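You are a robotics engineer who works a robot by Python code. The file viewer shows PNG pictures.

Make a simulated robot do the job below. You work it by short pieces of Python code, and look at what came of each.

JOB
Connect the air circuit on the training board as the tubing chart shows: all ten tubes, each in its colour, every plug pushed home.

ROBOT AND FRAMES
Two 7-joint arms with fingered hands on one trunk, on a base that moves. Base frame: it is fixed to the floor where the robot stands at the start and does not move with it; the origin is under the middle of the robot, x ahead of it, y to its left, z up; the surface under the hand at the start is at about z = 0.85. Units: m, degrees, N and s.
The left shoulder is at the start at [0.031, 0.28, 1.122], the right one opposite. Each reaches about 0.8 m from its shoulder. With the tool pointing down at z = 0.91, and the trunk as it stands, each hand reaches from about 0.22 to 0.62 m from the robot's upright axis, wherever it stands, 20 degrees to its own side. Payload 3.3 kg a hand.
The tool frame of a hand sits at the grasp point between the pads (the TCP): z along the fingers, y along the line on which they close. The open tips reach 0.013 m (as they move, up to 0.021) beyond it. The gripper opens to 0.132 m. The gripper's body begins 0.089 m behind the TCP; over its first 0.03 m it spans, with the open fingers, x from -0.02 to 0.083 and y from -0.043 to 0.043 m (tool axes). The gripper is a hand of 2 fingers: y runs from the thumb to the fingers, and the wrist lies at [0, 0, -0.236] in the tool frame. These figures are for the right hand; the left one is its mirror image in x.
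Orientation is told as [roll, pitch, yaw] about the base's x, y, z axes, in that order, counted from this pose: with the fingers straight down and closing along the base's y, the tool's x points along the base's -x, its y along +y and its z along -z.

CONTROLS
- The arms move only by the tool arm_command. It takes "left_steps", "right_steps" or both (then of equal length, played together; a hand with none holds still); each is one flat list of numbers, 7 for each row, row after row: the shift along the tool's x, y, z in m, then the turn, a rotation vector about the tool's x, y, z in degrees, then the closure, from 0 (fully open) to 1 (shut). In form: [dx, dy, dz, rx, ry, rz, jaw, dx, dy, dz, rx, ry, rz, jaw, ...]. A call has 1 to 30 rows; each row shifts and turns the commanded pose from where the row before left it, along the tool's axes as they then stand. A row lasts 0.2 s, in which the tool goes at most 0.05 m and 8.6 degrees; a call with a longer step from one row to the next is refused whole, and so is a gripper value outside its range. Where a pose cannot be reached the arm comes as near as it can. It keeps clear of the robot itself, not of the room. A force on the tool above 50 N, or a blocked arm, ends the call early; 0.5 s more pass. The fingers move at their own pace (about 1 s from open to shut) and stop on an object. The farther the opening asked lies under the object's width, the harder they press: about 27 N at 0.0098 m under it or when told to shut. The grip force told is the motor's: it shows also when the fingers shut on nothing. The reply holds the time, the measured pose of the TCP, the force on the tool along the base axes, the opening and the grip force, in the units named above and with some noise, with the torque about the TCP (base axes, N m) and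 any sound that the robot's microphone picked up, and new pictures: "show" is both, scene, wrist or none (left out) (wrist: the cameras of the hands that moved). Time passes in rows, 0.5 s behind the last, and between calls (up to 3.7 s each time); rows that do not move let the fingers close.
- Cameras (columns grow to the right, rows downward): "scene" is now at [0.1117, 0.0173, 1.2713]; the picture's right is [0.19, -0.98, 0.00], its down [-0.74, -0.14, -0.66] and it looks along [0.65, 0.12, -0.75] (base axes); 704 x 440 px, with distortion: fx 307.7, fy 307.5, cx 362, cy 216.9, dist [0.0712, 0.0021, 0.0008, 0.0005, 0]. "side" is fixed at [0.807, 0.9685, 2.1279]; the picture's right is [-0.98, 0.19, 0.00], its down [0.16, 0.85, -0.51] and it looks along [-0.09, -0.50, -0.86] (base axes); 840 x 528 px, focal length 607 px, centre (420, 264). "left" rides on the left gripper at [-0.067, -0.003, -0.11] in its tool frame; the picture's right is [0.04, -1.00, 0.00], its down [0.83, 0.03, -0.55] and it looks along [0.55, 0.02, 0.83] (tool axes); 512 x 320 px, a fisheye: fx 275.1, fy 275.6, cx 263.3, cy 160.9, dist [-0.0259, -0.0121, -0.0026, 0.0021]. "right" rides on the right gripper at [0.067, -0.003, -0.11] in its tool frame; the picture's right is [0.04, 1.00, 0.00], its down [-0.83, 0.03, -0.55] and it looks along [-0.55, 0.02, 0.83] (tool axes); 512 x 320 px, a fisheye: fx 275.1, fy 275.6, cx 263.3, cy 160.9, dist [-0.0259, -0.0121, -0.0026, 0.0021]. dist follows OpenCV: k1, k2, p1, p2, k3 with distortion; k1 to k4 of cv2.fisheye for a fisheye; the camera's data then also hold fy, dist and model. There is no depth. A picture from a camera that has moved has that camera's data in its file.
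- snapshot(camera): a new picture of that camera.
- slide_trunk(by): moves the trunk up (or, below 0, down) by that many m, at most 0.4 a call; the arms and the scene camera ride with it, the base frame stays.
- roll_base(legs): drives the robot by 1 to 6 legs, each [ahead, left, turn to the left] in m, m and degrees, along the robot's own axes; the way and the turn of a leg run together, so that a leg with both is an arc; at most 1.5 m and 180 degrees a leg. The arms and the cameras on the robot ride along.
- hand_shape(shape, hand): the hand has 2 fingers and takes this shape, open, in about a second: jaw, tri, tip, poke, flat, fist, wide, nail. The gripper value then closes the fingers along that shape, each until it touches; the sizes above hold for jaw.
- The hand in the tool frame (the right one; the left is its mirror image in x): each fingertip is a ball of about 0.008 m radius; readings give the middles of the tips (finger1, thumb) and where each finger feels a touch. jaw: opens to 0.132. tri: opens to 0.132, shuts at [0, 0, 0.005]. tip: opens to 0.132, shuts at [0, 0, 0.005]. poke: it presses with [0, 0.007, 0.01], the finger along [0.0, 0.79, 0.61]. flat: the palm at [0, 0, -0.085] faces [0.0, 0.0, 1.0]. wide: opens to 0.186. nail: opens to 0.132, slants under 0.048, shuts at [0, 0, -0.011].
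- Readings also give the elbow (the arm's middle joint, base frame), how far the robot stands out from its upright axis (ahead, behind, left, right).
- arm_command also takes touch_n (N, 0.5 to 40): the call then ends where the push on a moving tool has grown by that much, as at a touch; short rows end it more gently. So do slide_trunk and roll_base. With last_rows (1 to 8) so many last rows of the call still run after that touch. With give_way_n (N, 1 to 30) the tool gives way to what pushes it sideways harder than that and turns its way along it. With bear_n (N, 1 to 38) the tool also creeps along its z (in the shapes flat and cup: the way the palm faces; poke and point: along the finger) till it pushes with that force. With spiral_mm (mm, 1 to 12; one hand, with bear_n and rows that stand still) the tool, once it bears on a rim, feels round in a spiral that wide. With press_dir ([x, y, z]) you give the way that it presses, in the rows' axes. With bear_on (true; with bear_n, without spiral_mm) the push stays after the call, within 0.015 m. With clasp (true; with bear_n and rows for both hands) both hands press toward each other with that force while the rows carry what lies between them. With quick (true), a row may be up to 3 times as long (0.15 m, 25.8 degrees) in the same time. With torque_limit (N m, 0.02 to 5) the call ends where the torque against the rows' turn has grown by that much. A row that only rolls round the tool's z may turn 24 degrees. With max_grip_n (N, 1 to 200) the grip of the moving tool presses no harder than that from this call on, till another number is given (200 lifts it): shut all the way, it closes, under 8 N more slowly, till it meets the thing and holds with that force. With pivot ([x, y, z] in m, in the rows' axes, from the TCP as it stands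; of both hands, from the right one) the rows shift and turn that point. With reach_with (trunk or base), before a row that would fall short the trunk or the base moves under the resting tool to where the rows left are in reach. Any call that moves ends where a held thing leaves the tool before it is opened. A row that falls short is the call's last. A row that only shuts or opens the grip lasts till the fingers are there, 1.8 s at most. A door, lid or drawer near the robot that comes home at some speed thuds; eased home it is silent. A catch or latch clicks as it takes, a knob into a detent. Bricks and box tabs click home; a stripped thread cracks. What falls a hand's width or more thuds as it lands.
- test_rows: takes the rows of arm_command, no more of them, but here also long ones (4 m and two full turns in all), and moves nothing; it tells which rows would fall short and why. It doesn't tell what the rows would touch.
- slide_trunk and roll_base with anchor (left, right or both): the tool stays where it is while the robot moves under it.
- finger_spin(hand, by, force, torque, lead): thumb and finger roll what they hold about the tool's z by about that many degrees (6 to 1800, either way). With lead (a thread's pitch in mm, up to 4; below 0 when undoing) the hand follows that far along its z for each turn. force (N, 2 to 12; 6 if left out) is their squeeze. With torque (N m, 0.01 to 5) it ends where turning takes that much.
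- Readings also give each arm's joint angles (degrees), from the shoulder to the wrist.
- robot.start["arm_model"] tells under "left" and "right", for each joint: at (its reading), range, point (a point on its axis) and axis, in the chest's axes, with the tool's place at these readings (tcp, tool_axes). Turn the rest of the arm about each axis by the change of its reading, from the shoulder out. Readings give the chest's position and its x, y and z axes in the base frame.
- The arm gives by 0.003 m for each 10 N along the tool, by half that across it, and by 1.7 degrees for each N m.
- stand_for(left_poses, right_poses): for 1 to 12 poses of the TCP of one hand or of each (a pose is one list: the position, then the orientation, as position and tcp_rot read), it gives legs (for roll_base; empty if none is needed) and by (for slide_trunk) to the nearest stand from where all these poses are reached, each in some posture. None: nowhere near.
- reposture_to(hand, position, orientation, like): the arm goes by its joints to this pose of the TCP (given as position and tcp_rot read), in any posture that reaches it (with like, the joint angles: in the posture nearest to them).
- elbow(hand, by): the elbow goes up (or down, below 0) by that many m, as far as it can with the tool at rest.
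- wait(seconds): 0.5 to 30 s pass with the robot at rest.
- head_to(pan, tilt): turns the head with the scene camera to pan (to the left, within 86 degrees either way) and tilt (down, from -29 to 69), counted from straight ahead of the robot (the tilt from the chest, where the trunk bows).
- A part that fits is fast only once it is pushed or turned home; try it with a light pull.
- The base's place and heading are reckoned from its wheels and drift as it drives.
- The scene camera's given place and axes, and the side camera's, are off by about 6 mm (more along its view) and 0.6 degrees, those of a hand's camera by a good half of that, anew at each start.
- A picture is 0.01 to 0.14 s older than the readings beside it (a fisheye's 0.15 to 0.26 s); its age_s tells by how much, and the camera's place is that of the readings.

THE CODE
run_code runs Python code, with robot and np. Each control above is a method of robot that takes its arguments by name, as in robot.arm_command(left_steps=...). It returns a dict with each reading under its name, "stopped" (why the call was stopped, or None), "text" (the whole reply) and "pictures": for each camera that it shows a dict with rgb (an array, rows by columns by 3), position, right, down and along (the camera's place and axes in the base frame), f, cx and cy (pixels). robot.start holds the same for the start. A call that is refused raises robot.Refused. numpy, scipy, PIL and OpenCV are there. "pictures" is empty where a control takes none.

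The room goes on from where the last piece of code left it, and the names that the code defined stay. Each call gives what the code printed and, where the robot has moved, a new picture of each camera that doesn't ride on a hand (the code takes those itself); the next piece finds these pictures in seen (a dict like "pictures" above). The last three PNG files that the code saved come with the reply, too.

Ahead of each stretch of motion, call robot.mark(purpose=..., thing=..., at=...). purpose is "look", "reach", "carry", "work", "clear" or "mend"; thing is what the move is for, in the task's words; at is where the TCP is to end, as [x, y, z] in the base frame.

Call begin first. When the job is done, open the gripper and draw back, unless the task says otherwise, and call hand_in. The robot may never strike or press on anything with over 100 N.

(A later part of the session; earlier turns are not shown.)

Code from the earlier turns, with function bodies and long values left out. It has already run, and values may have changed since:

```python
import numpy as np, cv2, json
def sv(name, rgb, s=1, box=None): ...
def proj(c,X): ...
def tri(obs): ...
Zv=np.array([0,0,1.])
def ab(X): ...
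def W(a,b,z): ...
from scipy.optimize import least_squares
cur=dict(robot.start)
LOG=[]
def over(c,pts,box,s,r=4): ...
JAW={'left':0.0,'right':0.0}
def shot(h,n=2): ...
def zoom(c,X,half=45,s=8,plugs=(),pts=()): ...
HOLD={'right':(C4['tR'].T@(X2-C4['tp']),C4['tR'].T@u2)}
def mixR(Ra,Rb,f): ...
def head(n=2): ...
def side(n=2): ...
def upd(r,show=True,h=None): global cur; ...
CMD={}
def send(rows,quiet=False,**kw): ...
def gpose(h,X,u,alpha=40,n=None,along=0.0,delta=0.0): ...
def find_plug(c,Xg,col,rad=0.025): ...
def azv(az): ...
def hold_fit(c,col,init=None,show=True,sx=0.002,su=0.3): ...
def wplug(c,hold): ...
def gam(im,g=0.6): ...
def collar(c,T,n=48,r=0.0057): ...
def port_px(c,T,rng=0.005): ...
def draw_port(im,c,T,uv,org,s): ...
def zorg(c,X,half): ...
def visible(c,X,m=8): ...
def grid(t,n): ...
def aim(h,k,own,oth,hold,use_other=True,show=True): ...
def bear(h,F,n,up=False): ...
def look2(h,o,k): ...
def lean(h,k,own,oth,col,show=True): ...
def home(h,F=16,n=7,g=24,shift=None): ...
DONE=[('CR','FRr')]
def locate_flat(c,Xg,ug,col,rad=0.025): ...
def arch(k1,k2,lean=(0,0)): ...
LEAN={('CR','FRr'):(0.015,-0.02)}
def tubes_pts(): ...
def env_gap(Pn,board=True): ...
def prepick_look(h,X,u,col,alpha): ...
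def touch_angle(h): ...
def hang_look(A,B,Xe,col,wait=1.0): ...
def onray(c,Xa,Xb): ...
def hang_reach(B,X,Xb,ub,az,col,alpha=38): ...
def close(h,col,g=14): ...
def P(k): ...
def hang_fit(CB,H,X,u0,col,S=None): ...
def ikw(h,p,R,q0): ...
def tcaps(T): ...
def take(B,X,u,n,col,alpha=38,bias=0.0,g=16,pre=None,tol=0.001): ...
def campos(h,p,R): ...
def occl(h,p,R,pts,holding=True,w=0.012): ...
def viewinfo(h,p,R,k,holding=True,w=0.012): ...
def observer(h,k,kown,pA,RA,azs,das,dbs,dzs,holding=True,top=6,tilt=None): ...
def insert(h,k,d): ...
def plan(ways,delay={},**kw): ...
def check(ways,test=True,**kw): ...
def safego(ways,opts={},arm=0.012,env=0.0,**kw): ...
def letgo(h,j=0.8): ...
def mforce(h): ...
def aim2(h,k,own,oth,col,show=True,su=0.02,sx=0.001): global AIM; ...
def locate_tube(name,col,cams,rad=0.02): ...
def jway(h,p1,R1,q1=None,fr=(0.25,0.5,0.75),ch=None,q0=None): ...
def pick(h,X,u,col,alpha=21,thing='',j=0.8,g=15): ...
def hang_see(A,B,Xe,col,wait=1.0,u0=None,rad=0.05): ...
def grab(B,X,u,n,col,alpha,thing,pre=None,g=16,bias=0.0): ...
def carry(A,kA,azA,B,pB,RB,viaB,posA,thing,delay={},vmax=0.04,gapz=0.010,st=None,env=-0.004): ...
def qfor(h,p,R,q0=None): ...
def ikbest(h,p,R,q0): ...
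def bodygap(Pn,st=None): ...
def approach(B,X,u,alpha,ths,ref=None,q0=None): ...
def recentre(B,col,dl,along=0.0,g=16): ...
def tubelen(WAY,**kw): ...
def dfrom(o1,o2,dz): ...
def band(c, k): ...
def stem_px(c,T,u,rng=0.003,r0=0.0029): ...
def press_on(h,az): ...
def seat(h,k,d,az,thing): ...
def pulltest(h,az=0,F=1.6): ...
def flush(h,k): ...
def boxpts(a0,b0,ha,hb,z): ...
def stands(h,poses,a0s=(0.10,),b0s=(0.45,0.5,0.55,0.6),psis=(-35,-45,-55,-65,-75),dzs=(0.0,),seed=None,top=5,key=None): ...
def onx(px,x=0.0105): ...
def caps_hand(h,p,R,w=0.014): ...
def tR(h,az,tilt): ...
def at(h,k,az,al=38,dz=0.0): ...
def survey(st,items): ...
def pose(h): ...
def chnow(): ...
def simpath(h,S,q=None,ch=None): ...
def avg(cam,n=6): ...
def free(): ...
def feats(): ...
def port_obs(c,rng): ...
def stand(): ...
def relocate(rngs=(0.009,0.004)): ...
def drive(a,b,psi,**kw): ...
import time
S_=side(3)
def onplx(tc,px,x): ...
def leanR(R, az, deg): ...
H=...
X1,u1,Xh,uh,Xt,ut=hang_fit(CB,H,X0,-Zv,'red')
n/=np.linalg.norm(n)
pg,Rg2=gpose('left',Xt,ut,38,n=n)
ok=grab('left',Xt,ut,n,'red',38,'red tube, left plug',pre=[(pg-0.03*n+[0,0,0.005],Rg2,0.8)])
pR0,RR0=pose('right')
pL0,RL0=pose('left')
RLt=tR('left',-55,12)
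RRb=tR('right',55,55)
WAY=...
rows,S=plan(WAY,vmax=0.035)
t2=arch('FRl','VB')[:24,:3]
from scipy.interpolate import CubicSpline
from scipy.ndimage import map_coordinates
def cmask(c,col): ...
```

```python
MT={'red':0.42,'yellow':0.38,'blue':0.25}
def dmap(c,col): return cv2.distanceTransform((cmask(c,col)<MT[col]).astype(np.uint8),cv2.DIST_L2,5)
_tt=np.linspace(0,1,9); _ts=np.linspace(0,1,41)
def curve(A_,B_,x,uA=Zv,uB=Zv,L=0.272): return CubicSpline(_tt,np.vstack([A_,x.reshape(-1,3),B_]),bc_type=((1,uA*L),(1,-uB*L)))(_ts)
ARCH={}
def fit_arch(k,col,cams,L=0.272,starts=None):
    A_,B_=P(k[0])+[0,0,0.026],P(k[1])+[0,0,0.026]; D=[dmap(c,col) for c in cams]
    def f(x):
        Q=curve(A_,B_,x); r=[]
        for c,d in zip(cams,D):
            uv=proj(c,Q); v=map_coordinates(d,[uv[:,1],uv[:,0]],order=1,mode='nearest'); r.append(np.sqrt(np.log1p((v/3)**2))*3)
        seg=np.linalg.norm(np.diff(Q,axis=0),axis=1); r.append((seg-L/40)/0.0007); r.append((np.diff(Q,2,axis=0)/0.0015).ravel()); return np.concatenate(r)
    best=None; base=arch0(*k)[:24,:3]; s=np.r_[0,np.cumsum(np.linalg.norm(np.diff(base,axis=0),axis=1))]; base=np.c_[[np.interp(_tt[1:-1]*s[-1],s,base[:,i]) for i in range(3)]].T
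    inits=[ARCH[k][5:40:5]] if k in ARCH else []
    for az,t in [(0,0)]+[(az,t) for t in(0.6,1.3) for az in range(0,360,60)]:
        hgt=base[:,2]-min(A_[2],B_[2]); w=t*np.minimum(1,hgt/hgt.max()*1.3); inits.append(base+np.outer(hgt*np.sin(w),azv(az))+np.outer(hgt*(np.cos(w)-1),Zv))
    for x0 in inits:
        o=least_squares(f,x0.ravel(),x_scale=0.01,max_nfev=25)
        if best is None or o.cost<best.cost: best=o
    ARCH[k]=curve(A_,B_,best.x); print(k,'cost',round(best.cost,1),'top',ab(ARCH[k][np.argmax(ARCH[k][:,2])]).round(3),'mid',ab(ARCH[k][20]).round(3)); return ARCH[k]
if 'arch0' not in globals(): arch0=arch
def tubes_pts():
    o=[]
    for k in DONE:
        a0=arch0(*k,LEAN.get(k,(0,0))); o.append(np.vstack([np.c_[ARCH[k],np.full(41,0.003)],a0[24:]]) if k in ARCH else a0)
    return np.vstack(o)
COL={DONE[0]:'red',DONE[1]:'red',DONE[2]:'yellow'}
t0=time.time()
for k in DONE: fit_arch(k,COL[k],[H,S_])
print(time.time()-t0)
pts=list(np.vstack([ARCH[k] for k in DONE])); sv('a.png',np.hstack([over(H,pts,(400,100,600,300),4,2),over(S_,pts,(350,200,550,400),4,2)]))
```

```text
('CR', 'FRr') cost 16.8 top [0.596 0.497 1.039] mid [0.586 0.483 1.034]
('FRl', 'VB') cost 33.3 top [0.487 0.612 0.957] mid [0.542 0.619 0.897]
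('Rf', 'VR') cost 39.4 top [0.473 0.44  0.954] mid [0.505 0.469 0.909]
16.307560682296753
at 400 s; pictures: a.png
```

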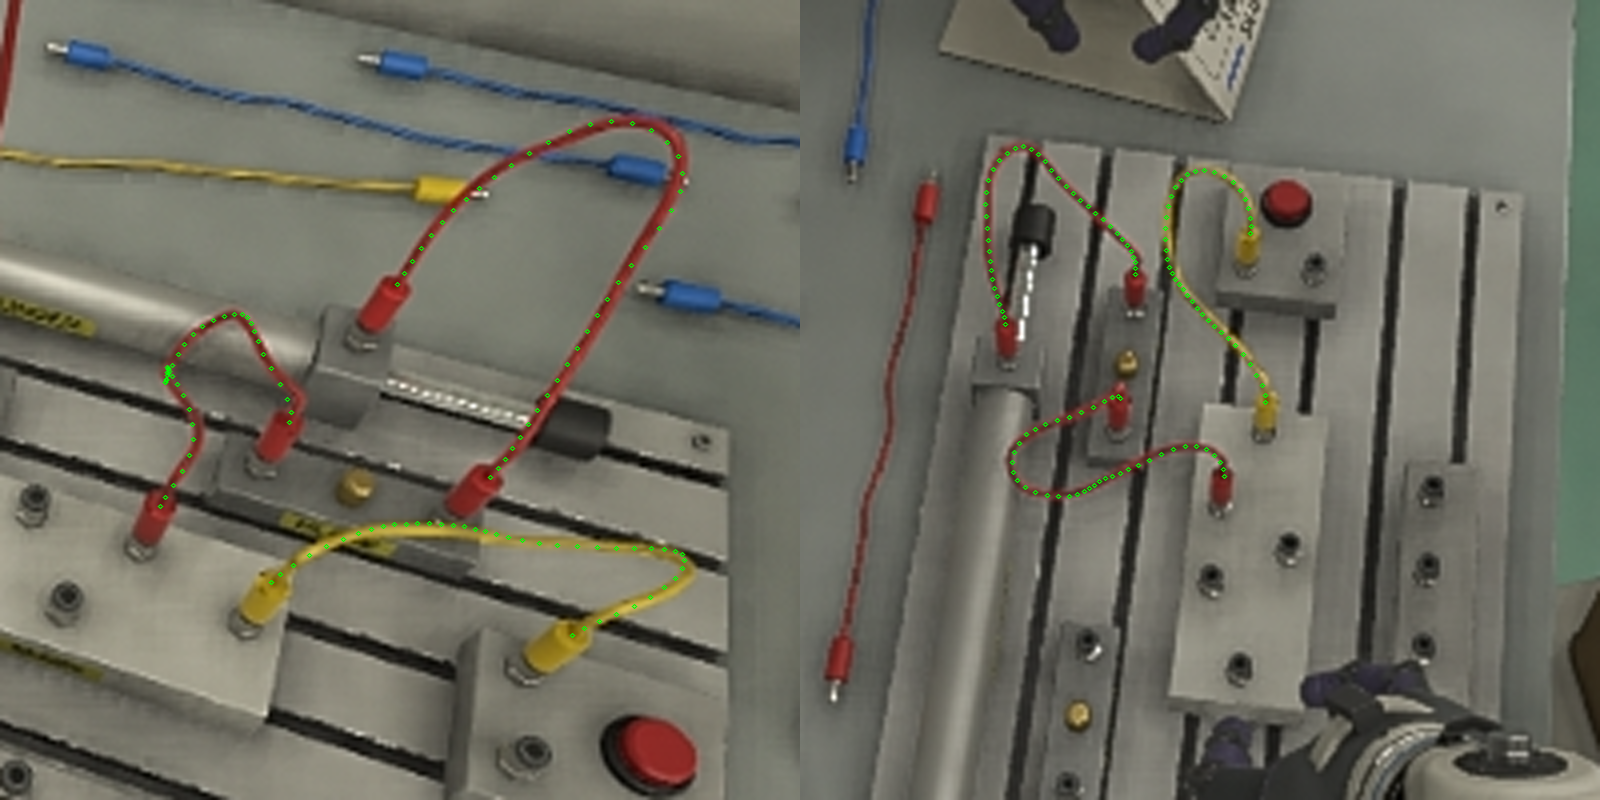

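```python
WAY={'left':[(W(.455,.80,1.10),mixR(RL0,RLt,.4),1),(W(.455,.81,1.19),mixR(RL0,RLt,.8),1),(W(.465,.79,1.235),RLt,1)],
     'right':[(W(.50,.62,1.20),mixR(RR0,RRb,.4),1),(W(.51,.655,1.10),mixR(RR0,RRb,.8),1),(W(.515,.725,1.025),RRb,1)]}
tubelen(WAY,vmax=0.035)
robot.mark(purpose='carry',thing='red tube (hang the right plug for a lengthwise grip)',at=list(W(.515,.725,1.025)))
r=safego(WAY,vmax=0.035)
CA=shot('right'); CB=shot('left'); H=head(2); sv('a.png',np.hstack([CA['rgb'],CB['rgb']]),1.8); sv('b.png',H['rgb'],2)
```

```text
tube span now 0.229 max 0.229
left q [ 147.   -3. -118.   66.  -70.   65.   -0.] ikerr 0.0 {'chart': (0.393, 0), 'table': (0.162, 0), 'wall': (0.374, 0), 'parts': (0.114, 0), 'tubes': (0.105, 0)}
right q [ 103.   21. -105.  132.  -54.  -51.   64.] ikerr 0.0 {'chart': (0.156, 10), 'table': (0.163, 10), 'wall': (0.314, 10), 'parts': (0.107, 10), 'tubes': (0.064, 10)}
arm-arm 0.13 at 6 of 11 end 0.15
   ['every row is in reach']
t 403.4 stopped: None []
  left ab [0.4674 0.7862 1.2374] F [-0.2, 0.0, 0.0] w 0.0105 16.0 tips [[-0.4, 11.0, 3.9], [0.3, -10.7, 3.9]] touch [[0.0011, 0.0059, 0.0045], [0.0009, -0.0061, 0.004]] q [147.0, -3.0, -116.0, 66.0, -72.0, 64.0, -1.0]
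  right ab [0.5177 0.7264 1.0227] F [0.1, -1.1, 0.6] w 0.0052 9.7 tips [[-0.1, 10.0, -11.4], [-0.4, -12.4, -10.7]] touch [[0.0003, 0.0032, -0.0073], [-0.0002, -0.0065, -0.0077]] q [109.0, 18.0, -113.0, 132.0, -47.0, -51.0, 66.0]
   meas-cmd left [-0.4 -2.5  0.4] [-0.15  0.25  0.16]
   meas-cmd right [ 1.8  4.2 -2.1] [ 0.06  0.06 -0.29]
  err left [ 0.8 -4.2  1.5] 0.43
  err right [ 3.   2.2 -3.3] 0.1
at 404 s; pictures: scene, side, a.png, b.png
```

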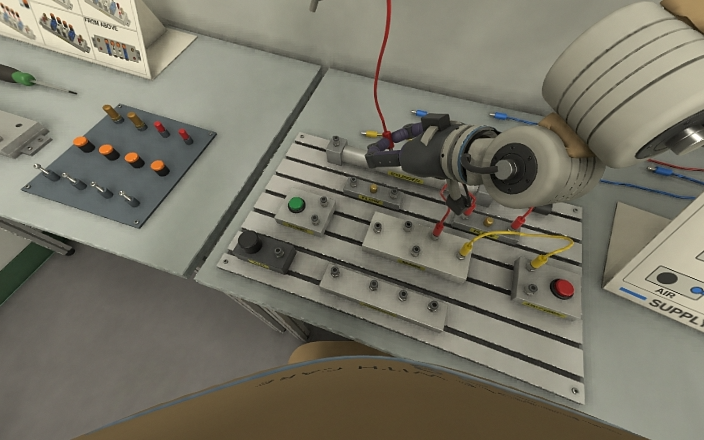

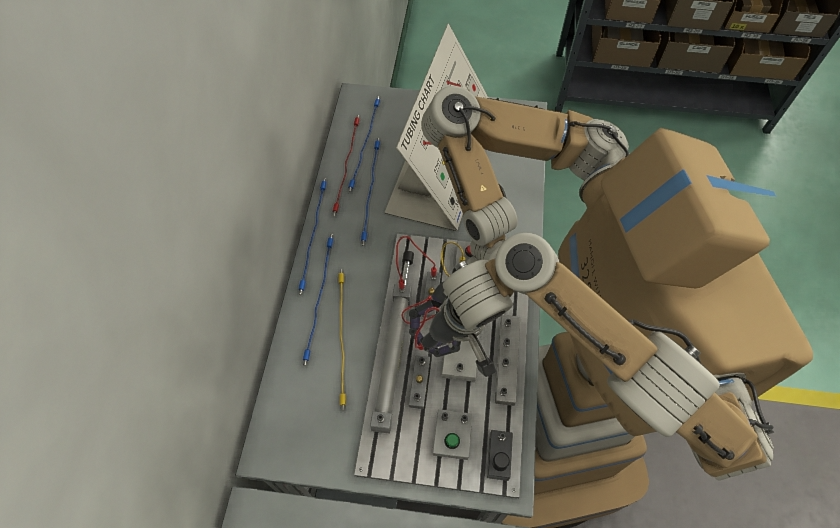

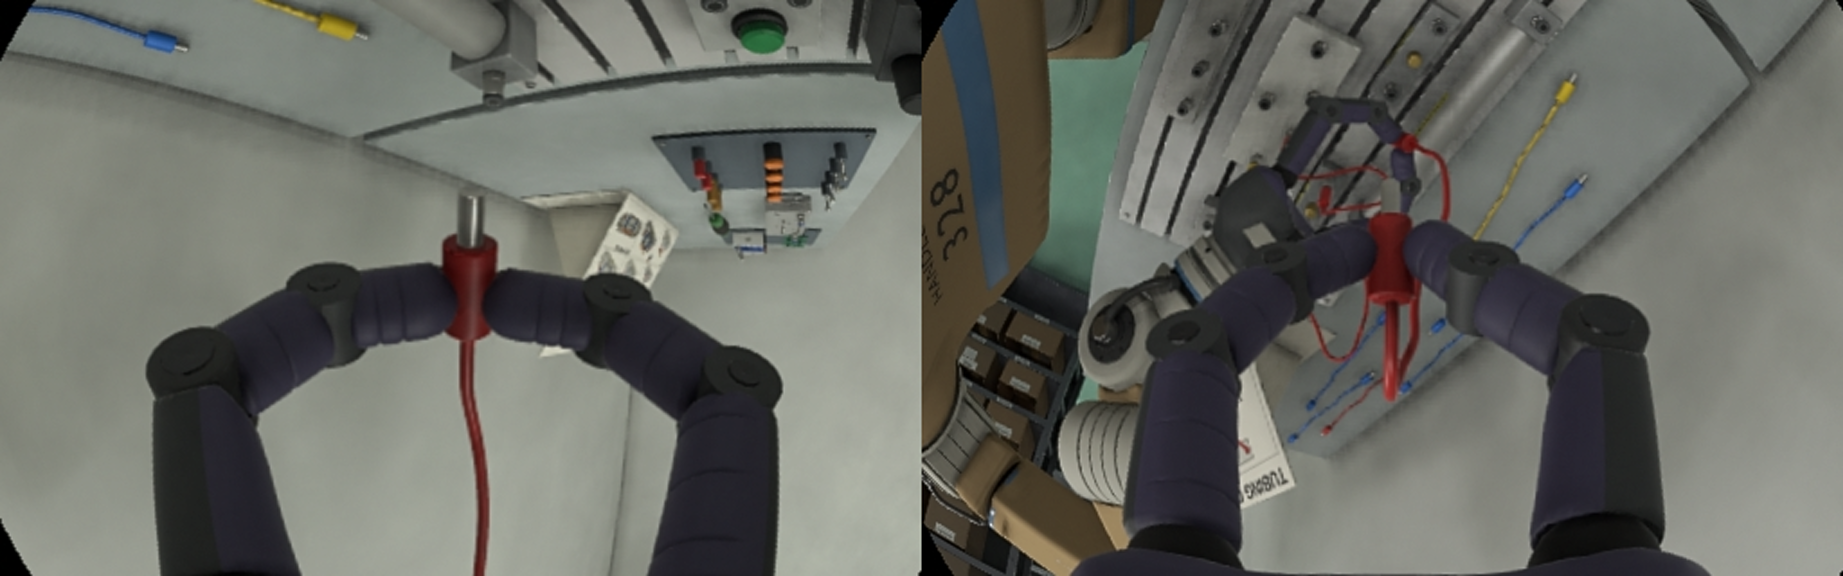

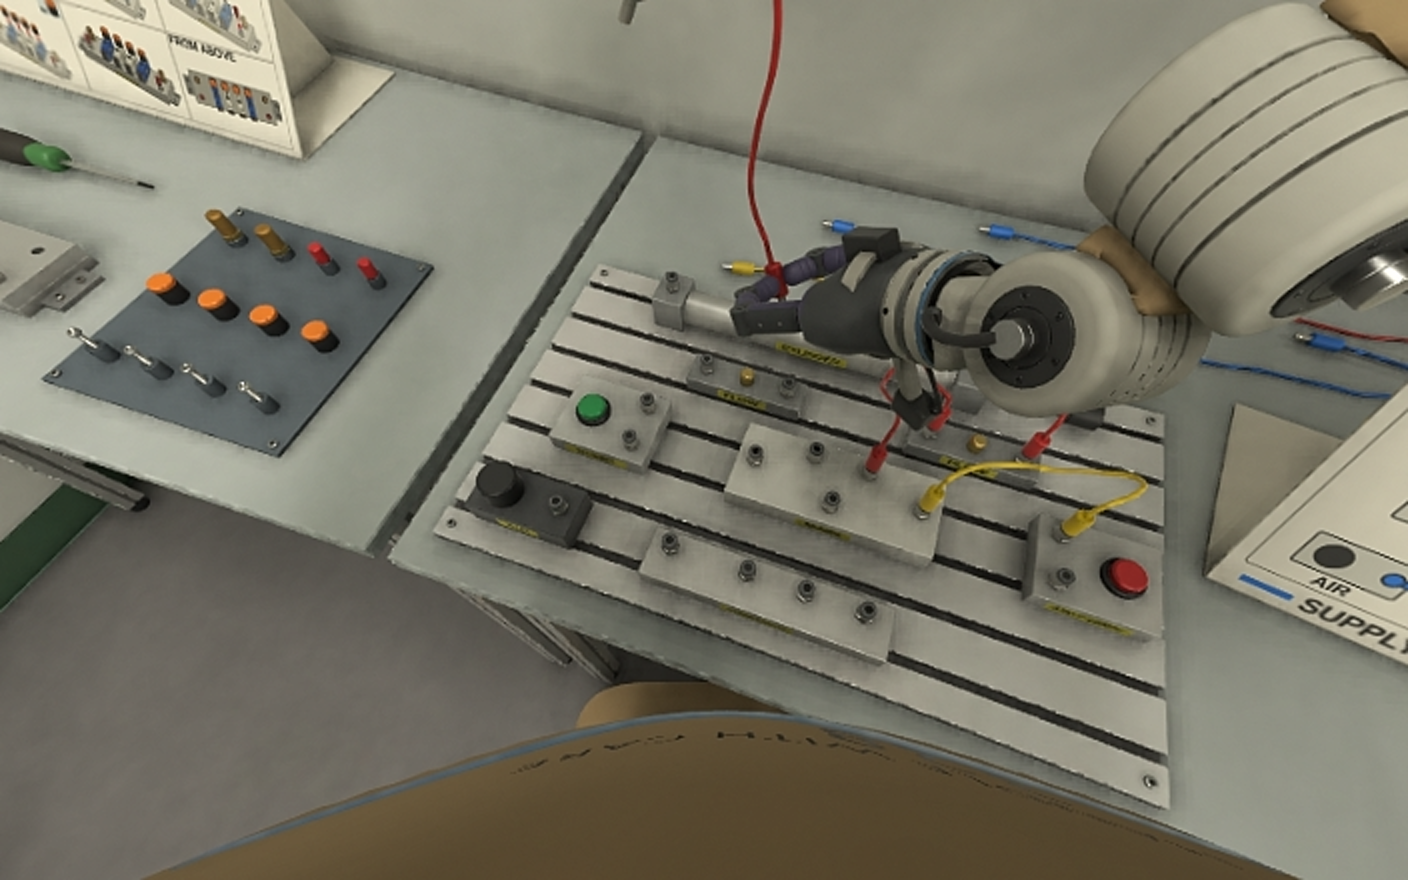

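```python
robot.mark(purpose='reach',thing='red tube, right plug (lengthwise grip)',at=list(pose('right')[0]))
Xe=wplug(CA,HOLD['right'])[0]
r=upd(robot.hand_shape(shape='jaw',hand='right'),h='right'); JAW['right']=0.0; CMD.clear()
upd(robot.wait(seconds=1.0),False)
CB=shot('right'); H=head(2); sv('c.png',np.hstack([over(CB,[Xe],(96,0,416,320),3),zoom(H,Xe,60,8)])); print(cur['left_finger_force'])
X0=find_plug(CB,Xe,'red',0.04); Xh0=find_plug(H,X0,'red',0.03); X0,e=tri([(CB,proj(CB,X0)[0]),(H,proj(H,Xh0)[0])]); print(ab(X0),e)
X1,u1,Xh,uh,Xt,ut=hang_fit(CB,H,X0,-Zv,'red')
sv('a.png',np.hstack([zoom(CB,X1,45,6,[(X1,u1)]),zoom(H,Xt,30,9,[(Xh,uh)])]))
ch=chnow(); approach('right',Xt,ut,38,[35,55,75])
```

```text
t 404.6 stopped: None []
  right ab [0.5178 0.7268 1.0228] F [-0.4, -0.5, -0.1] w 0.1226 0.0 tips [[0.8, 68.1, 5.9], [-0.2, -70.9, 6.0]] touch None q [109.0, 18.0, -113.0, 132.0, -47.0, -51.0, 66.0]
16.0
[0.5088 0.7277 1.0108] [array([-4.3,  3. ]), array([-0.9,  1.3])]
own [0.5071 0.7278 1.0097] [-0.185   0.0735 -0.98  ] head [0.5097 0.7274 1.0113] [ 0.4872  0.2004 -0.85  ] planes [-0.0694  0.2596 -0.9632] angle between planes 60.0
tri [0.5085 0.7279 1.0105] [array([-2.9,  2. ]), array([-0.6,  0.9])]
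35 m 17 [ 110.   10. -106.  127.  -64.  -37.  105.] z [ 0.46  0.54 -0.7 ] turn 26 arm 0.122 {'chart': 0.217, 'table': 0.146, 'wall': 0.331, 'parts': 0.1, 'tubes': 0.077}
55 m 16 [ 92.  29. -92. 128. -53. -37.  56.] z [ 0.31  0.69 -0.65] turn 14 arm 0.147 {'chart': 0.108, 'table': 0.147, 'wall': 0.309, 'parts': 0.101, 'tubes': 0.07}
75 m 22 [ 83.  39. -86. 122. -41. -20.  19.] z [ 0.12  0.78 -0.62] turn 22 arm 0.164 {'chart': 0.085, 'table': 0.148, 'wall': 0.319, 'parts': 0.103, 'tubes': 0.052}
at 406 s; pictures: scene, side, c.png, a.png
```

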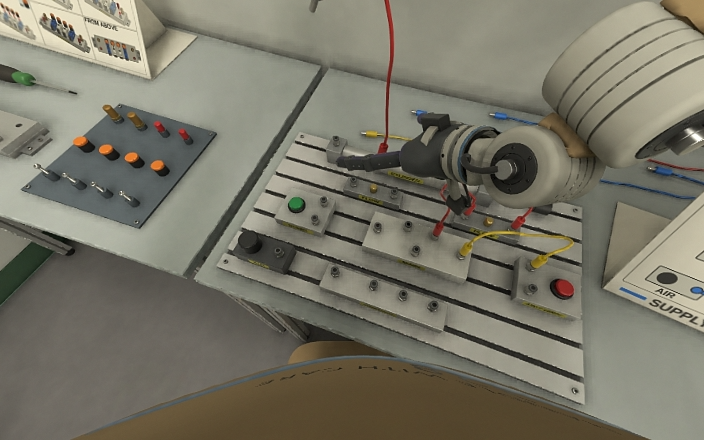

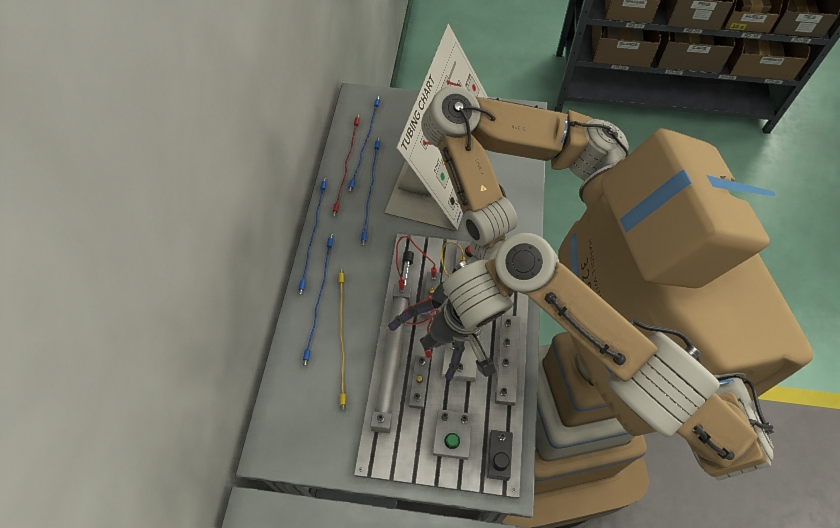

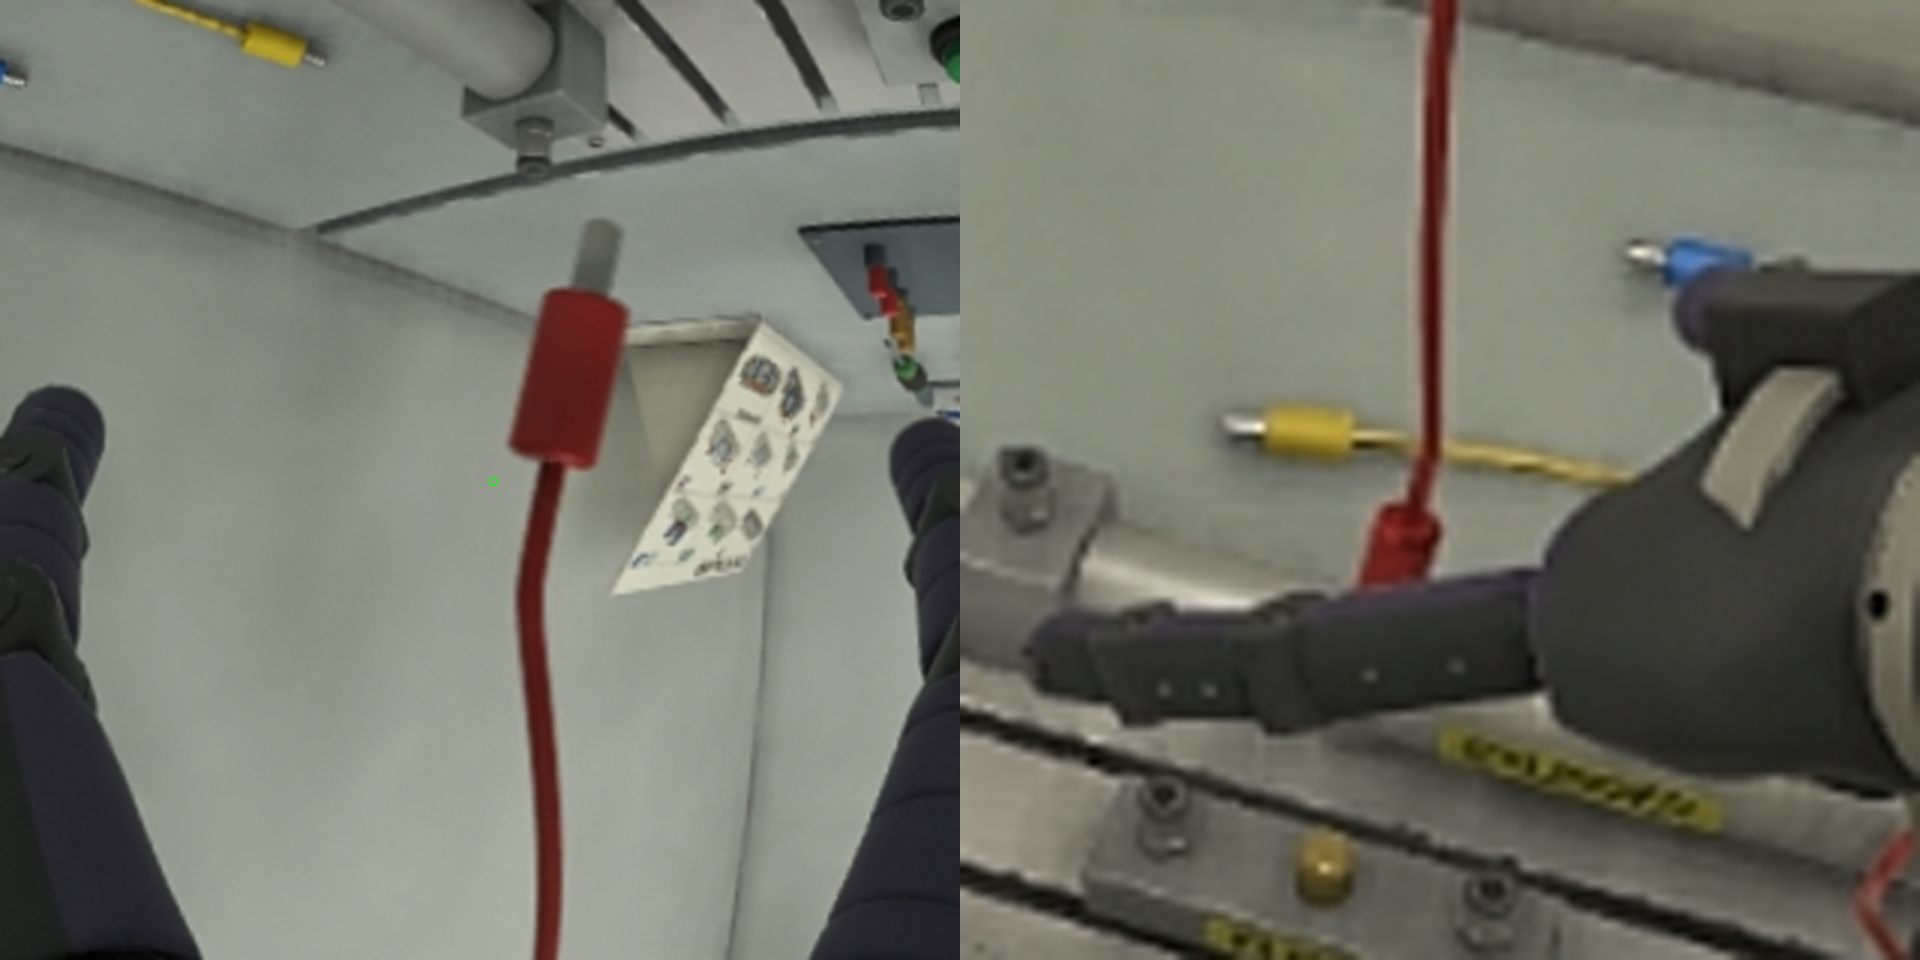

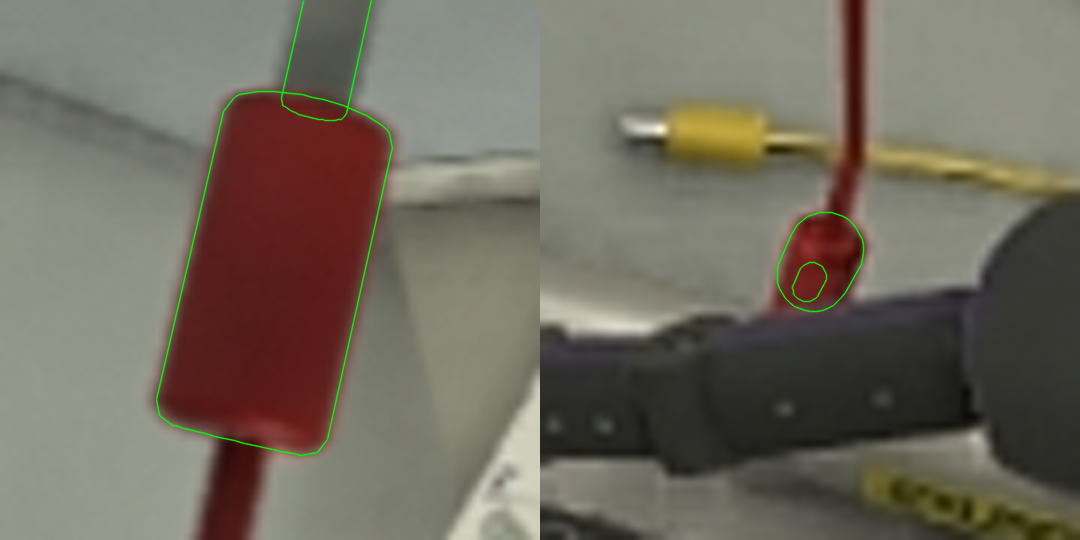

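```python
ug=W(-.13,.16,-.98); ug/=np.linalg.norm(ug); Xg=X1
n=azv(55); n=n-(n@ug)*ug; n/=np.linalg.norm(n)
ok=grab('right',Xg,ug,n,'red',38,'red tube, right plug'); print(ok)
```

```text
t 407.7 stopped: None []
  right ab [0.5041 0.7214 1.0141] F [0.4, 0.1, -0.6] w 0.0577 0.0 tips [[-0.2, 31.1, 5.9], [0.2, -42.9, 4.5]] touch None q [111.0, 24.0, -110.0, 126.0, -43.0, -25.0, 65.0]
   meas-cmd right [-0.  -2.5  1. ] [ 0.18 -0.15 -0.01]
  err right [ 0.1 -2.5  0.9] 0.24
right in tool [ 1.7 -0.1  5.7] alpha 39.2 side -0.6 delta -1.0 ahead 1.4 tip [16.9 -0.4 24.4]
delta by head -0.3 [array([ 1.3, -1.5]), array([ 0.3, -0.6])]
shift [ 0.5  0.4 -0.4]
t 411.0 stopped: None []
  right ab [0.5042 0.7214 1.0141] F [-1.5, -0.2, 0.1] w 0.0095 16.4 tips [[0.1, 13.7, 4.9], [0.1, -10.1, 4.5]] touch [[0.0013, 0.0083, 0.0041], [0.0006, -0.0034, 0.0029]] q [111.0, 24.0, -110.0, 126.0, -43.0, -25.0, 65.0]
   meas-cmd right [-0.  -2.4  0.9] [ 0.17 -0.18 -0.  ]
right in tool [2.9 1.9 5.4] alpha 39.2 side -2.2 delta -2.1 ahead 2.0 tip [18.2  1.  24.1]
n-offset -1.4 mm, tips 23.8 apart
True
at 411 s; pictures: scene, side, b.png
```

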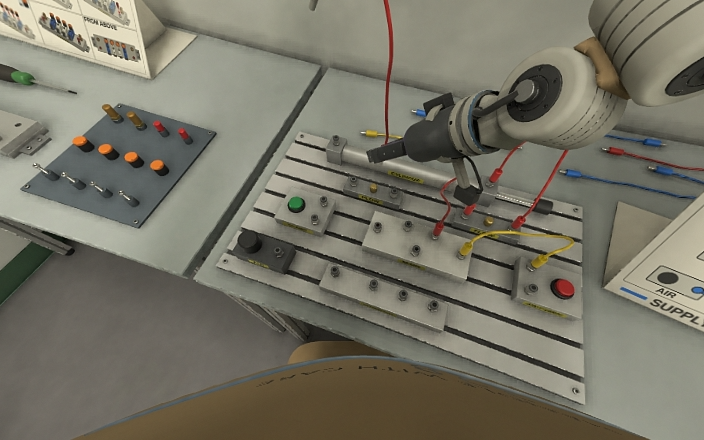

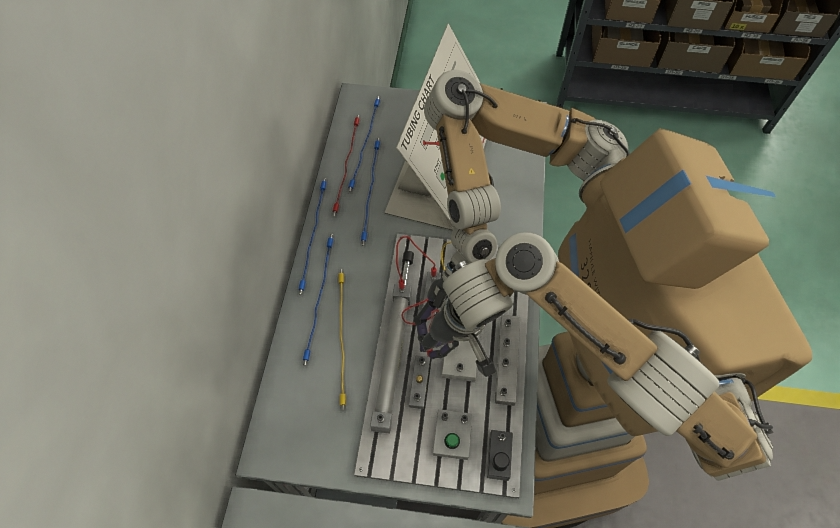

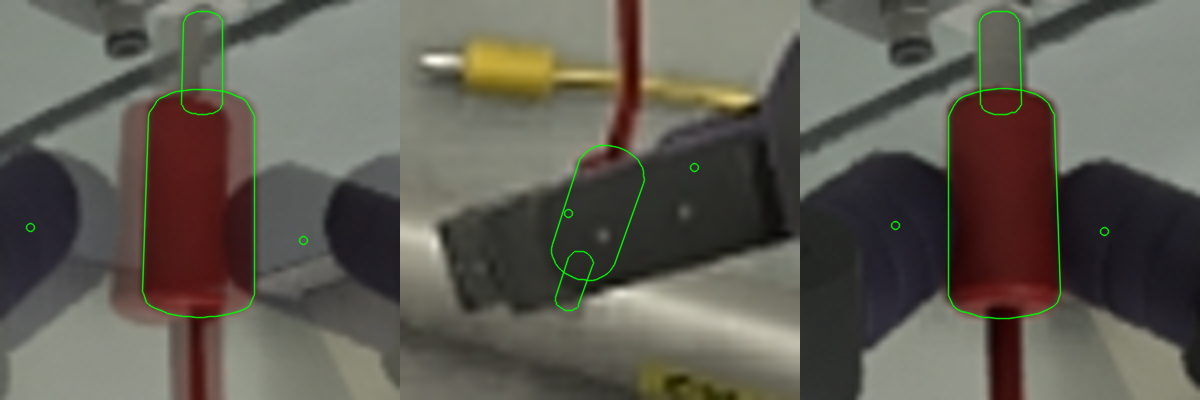

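```python
last=None
for L_ in LOG:
    if L_.get('right_finger_force',0)>12 and L_.get('right_touch') and all(x is not None for x in L_['right_touch']):
        tp=np.array(L_['right_fingertips']); s=round((tp[0,1]-tp[1,1])*1000,1)
        d=(np.array(L_['right_touch'])-tp).mean(0)*1000
        if last is None or L_['time']-last>6: print(L_['time'],L_['right_finger_force'],s,L_['right_grip_width'],d.round(1)); last=L_['time']
C=shot('right',3); X1,u1,tc=hold_fit(C,'red',su=0.05,sx=0.003); sv('a.png',gam(zoom(tc,X1,50,8,[],C['tips'])))
```

```text
55.5 16.5 23.2 0.0103 [-0.5 -0.2  0.3]
62.8 15.9 23.2 0.0103 [-0.5  0.5  0.2]
69.2 15.7 23.2 0.0103 [-0.8  0.   0.4]
76.4 16.3 23.2 0.0103 [-0.6 -0.4  0. ]
83.5 24.3 22.4 0.0106 [ 0.4  0.8 -0.4]
173.7 16.5 24.3 0.0109 [0.6 0.1 0.5]
194.9 16.0 24.3 0.0108 [-0.2 -0.2  0.6]
204.7 15.9 23.5 0.0102 [-0.4  0.8 -0.3]
211.6 25.8 21.9 0.0106 [-1.  -0.4  0. ]
290.8 14.9 22.6 0.0103 [-0.4 -0.9  0.3]
316.4 15.4 21.9 0.009 [ 0.7  0.6 -0.2]
322.8 15.5 22.6 0.0104 [ 1.6  0.1 -1.1]
328.9 26.0 22.3 0.0115 [0.8 0.5 0.1]
336.8 26.1 21.7 0.0111 [ 0.4  0.1 -0.5]
344.4 26.0 21.6 0.0121 [1.  0.2 0.8]
350.5 25.8 22.2 0.0111 [ 1.4  0.1 -0.4]
411.0 16.4 23.8 0.0095 [ 0.8  0.6 -1.2]
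right in tool [2.9 2.  5.5] alpha 39.9 side -2.3 delta -2.0 ahead 2.0 tip [18.4  1.  24. ]
at 411 s; pictures: a.png
```

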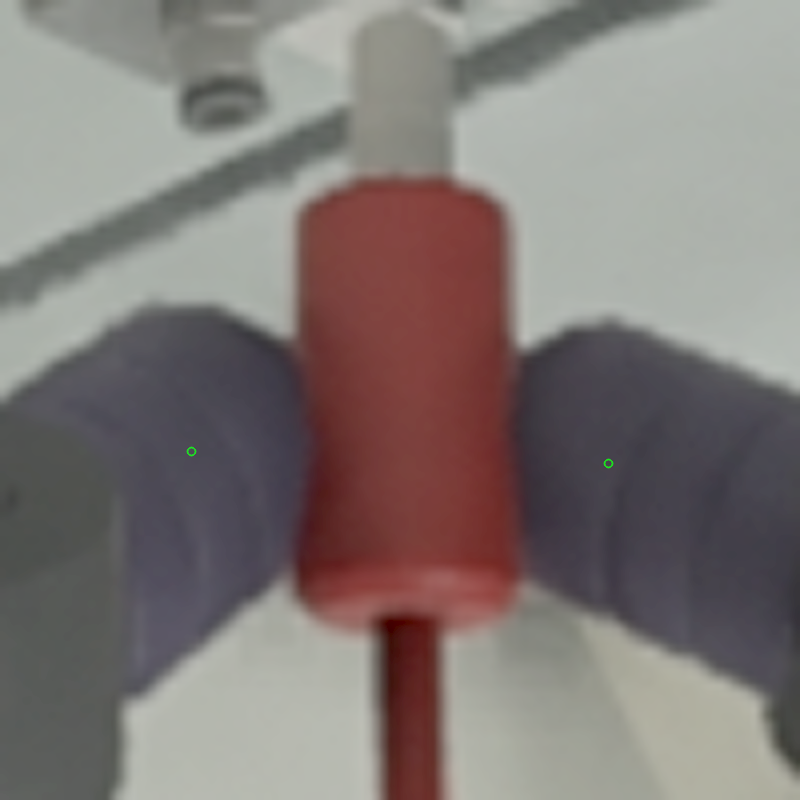

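```python
HOLD['right']=(X1,u1)
robot.mark(purpose='mend',thing='red tube, right plug (centre the pinch)',at=list(pose('right')[0]))
t=recentre('right','red',-0.002,along=0.001); sv('a.png',gam(t))
CL_=shot('left'); hL=hold_fit(CL_,'red',su=0.05,sx=0.002); print(touch_angle('left'),cur['left_finger_force']); sv('b.png',gam(zoom(hL[2],hL[0],50,6,[hL[:2]],CL_['tips'])))
```

```text
t 414.1 stopped: None []
  right ab [0.5042 0.7212 1.0142] F [-0.1, -0.5, -0.3] w 0.0112 16.3 tips [[-0.3, 10.5, 4.5], [0.4, -11.9, 4.2]] touch [[0.0003, 0.0059, 0.0047], [0.0012, -0.0054, 0.0028]] q [111.0, 24.0, -110.0, 126.0, -43.0, -25.0, 65.0]
   meas-cmd right [ 0.9 -2.6  1.7] [ 0.09 -0.11  0.07]
right in tool [4.  0.  5.3] alpha 40.1 side -2.1 delta -3.0 ahead 2.7 tip [19.5 -0.9 23.7]
n-offset -0.9 mm, tips 22.4 apart
left in tool [ 1.1 -0.5  2.5] alpha 32.3 side -1.7 delta -0.6 ahead -2.9 tip [-11.8  -1.2  22.8]
n-offset 1.6 mm, tips 21.7 apart 15.9
at 414 s; pictures: scene, side, a.png, b.png
```

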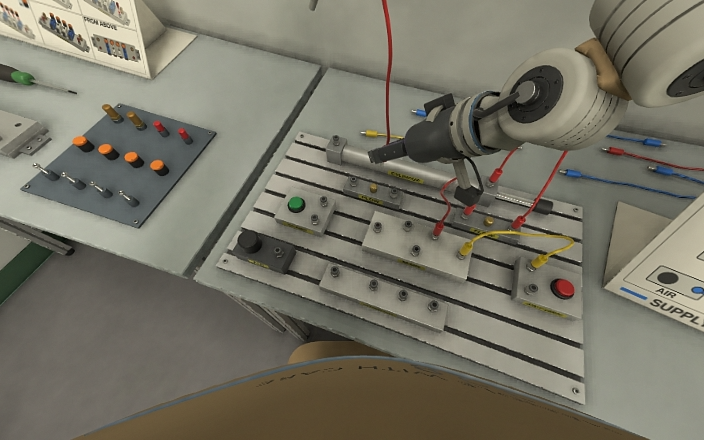

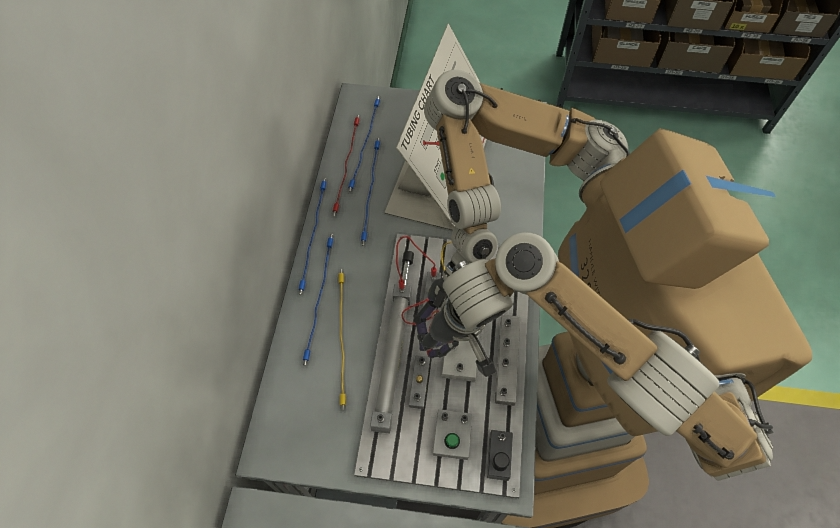

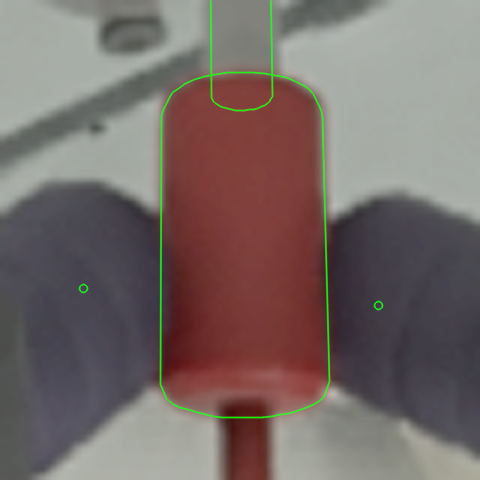

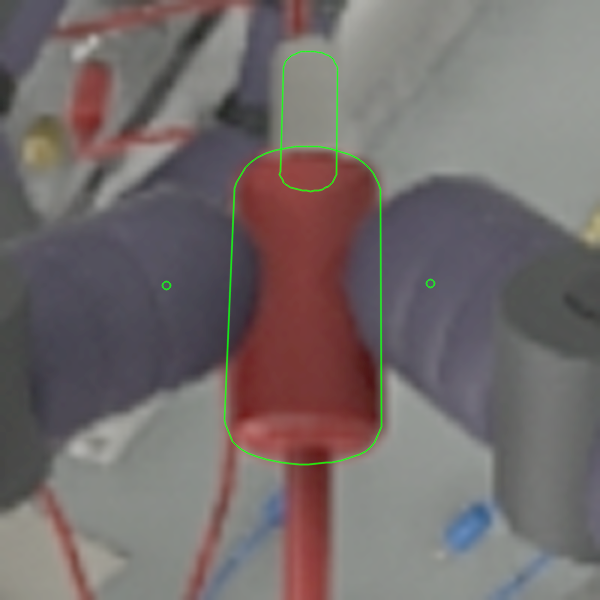

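```python
CL_=shot('left',4); C=shot('right',4); X1,u1,tc=hold_fit(C,'red',su=0.05,sx=0.01); Xw,uw=wplug(C,(X1,u1))
tips=list(C['tp']+C['tips']@C['tR'].T); S_=side(3)
sv('a.png',np.hstack([gam(zoom(CL_,Xw,25,16,[(Xw,uw)],tips)),gam(zoom(S_,Xw,25,16,[(Xw,uw)],tips))]))
sv('b.png',gam(zoom(tc,X1,40,12,[],C['tips'])))
```

```text
right in tool [3.9 0.  5.4] alpha 40.3 side -2.2 delta -2.8 ahead 2.7 tip [19.5 -0.9 23.8]
at 414 s; pictures: a.png, b.png
```

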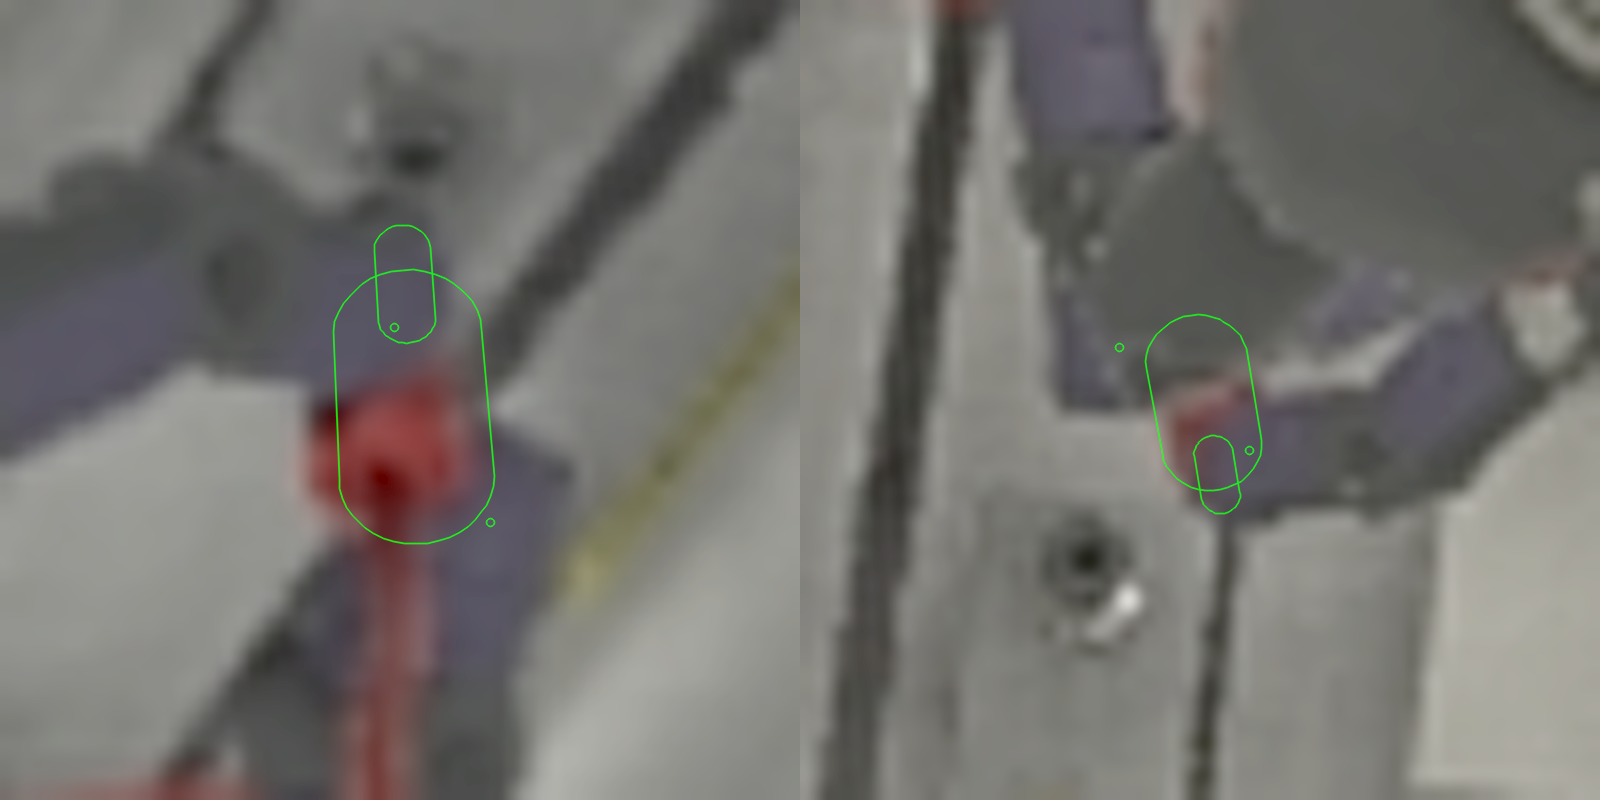

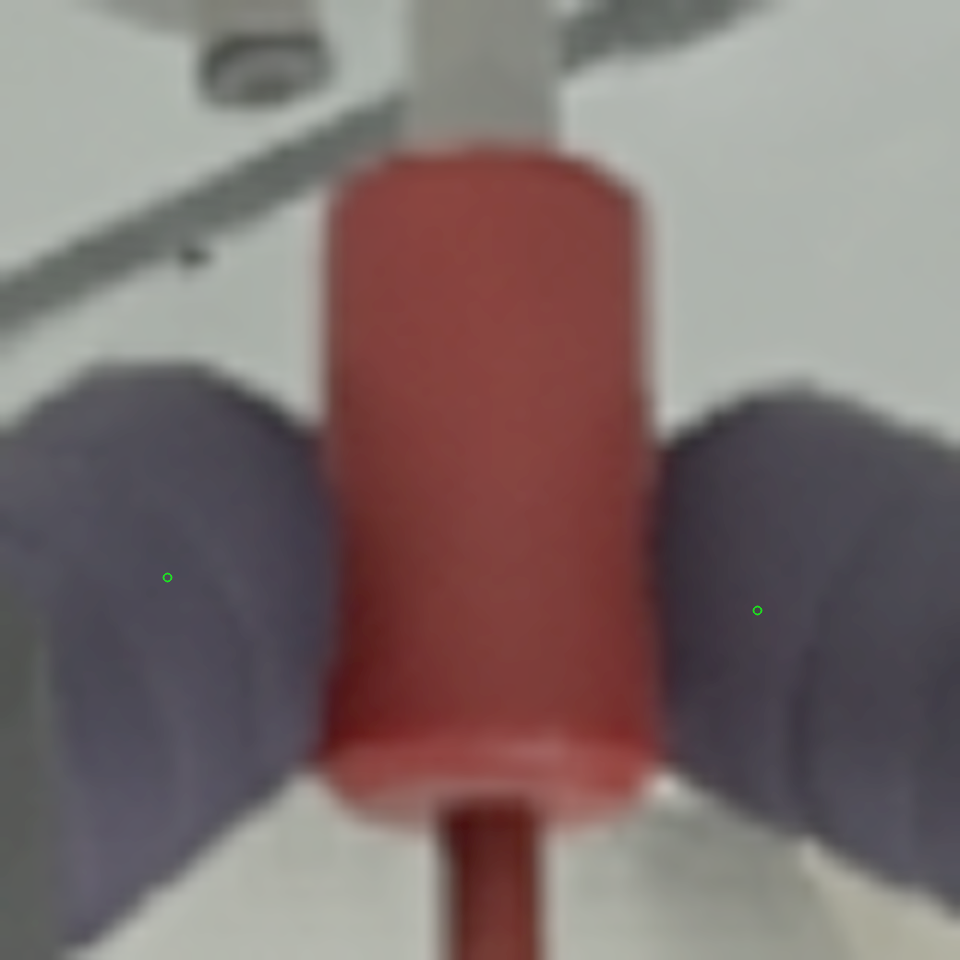

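```python
def recentre(B,col,dl,along=0.0,g=13,other=False):
    X1,u1=HOLD[B]; nt=np.cross(u1,[0,1,0]); nt*=np.sign(nt[2]); sh=nt*dl+along*u1; A='left' if B=='right' else 'right'
    rows={B:np.array([list(sh*0.0)+[0,0,0,0.86],list(sh)+[0,0,0,0.86],[0,0,0,0,0,0,0.86],[0,0,0,0,0,0,0.86]]+[[0,0,0,0,0,0,1.0]]*3)}
    if other: rows[A]=np.array([[0,0,0,0,0,0,1.0]]*7)
    send(rows,max_grip_n=g)
    C=shot(B); HOLD[B]=(X1-sh,u1); X1,u1,tc=hold_fit(C,col,su=0.03,sx=0.005); HOLD[B]=(X1,u1); print(touch_angle(B)); return zoom(tc,X1,40,6,[],C['tips'])
HOLD['right']=(X1,u1)
t=recentre('right','red',-0.0035,along=0.002,g=12,other=True)
CL_=shot('left'); hL=hold_fit(CL_,'red',su=0.05,sx=0.002); print(touch_angle('left'),cur['left_finger_force']); sv('a.png',gam(np.hstack([t,zoom(hL[2],hL[0],40,6,[],CL_['tips'])])))
```

```text
t 417.4 stopped: None []
  left ab [0.466  0.7882 1.2376] F [-0.7, 0.2, -0.6] w 0.01 11.9 tips [[0.5, 12.4, 4.4], [0.3, -10.7, 3.9]] touch [[0.0013, 0.0072, 0.005], [0.0016, -0.0045, 0.0049]] q [147.0, -3.0, -116.0, 66.0, -72.0, 64.0, -1.0]
  right ab [0.5013 0.7176 1.0113] F [-0.1, -0.1, -0.1] w 0.0091 11.5 tips [[-0.1, 11.9, 4.9], [0.4, -11.9, 4.2]] touch [[-0.0011, 0.006, 0.0047], [-0.0004, -0.006, 0.0053]] q [111.0, 25.0, -110.0, 127.0, -43.0, -26.0, 65.0]
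   meas-cmd right [-0.1 -2.1  0.9] [ 0.16 -0.1   0.12]
   meas-cmd left [0.3 1.2 0.8] [-0.01 -0.05 -0.  ]
right in tool [-1.2  0.2  8.3] alpha 41.2 side -2.3 delta 3.0 ahead 1.5 tip [14.6 -0.8 26.5]
n-offset 1.0 mm, tips 23.8 apart
left in tool [ 1.9 -0.2  4.1] alpha 37.3 side -2.6 delta 0.9 ahead -2.0 tip [-12.7  -1.3  23.3]
n-offset 1.3 mm, tips 23.1 apart 11.9
at 417 s; pictures: scene, side, a.png
```

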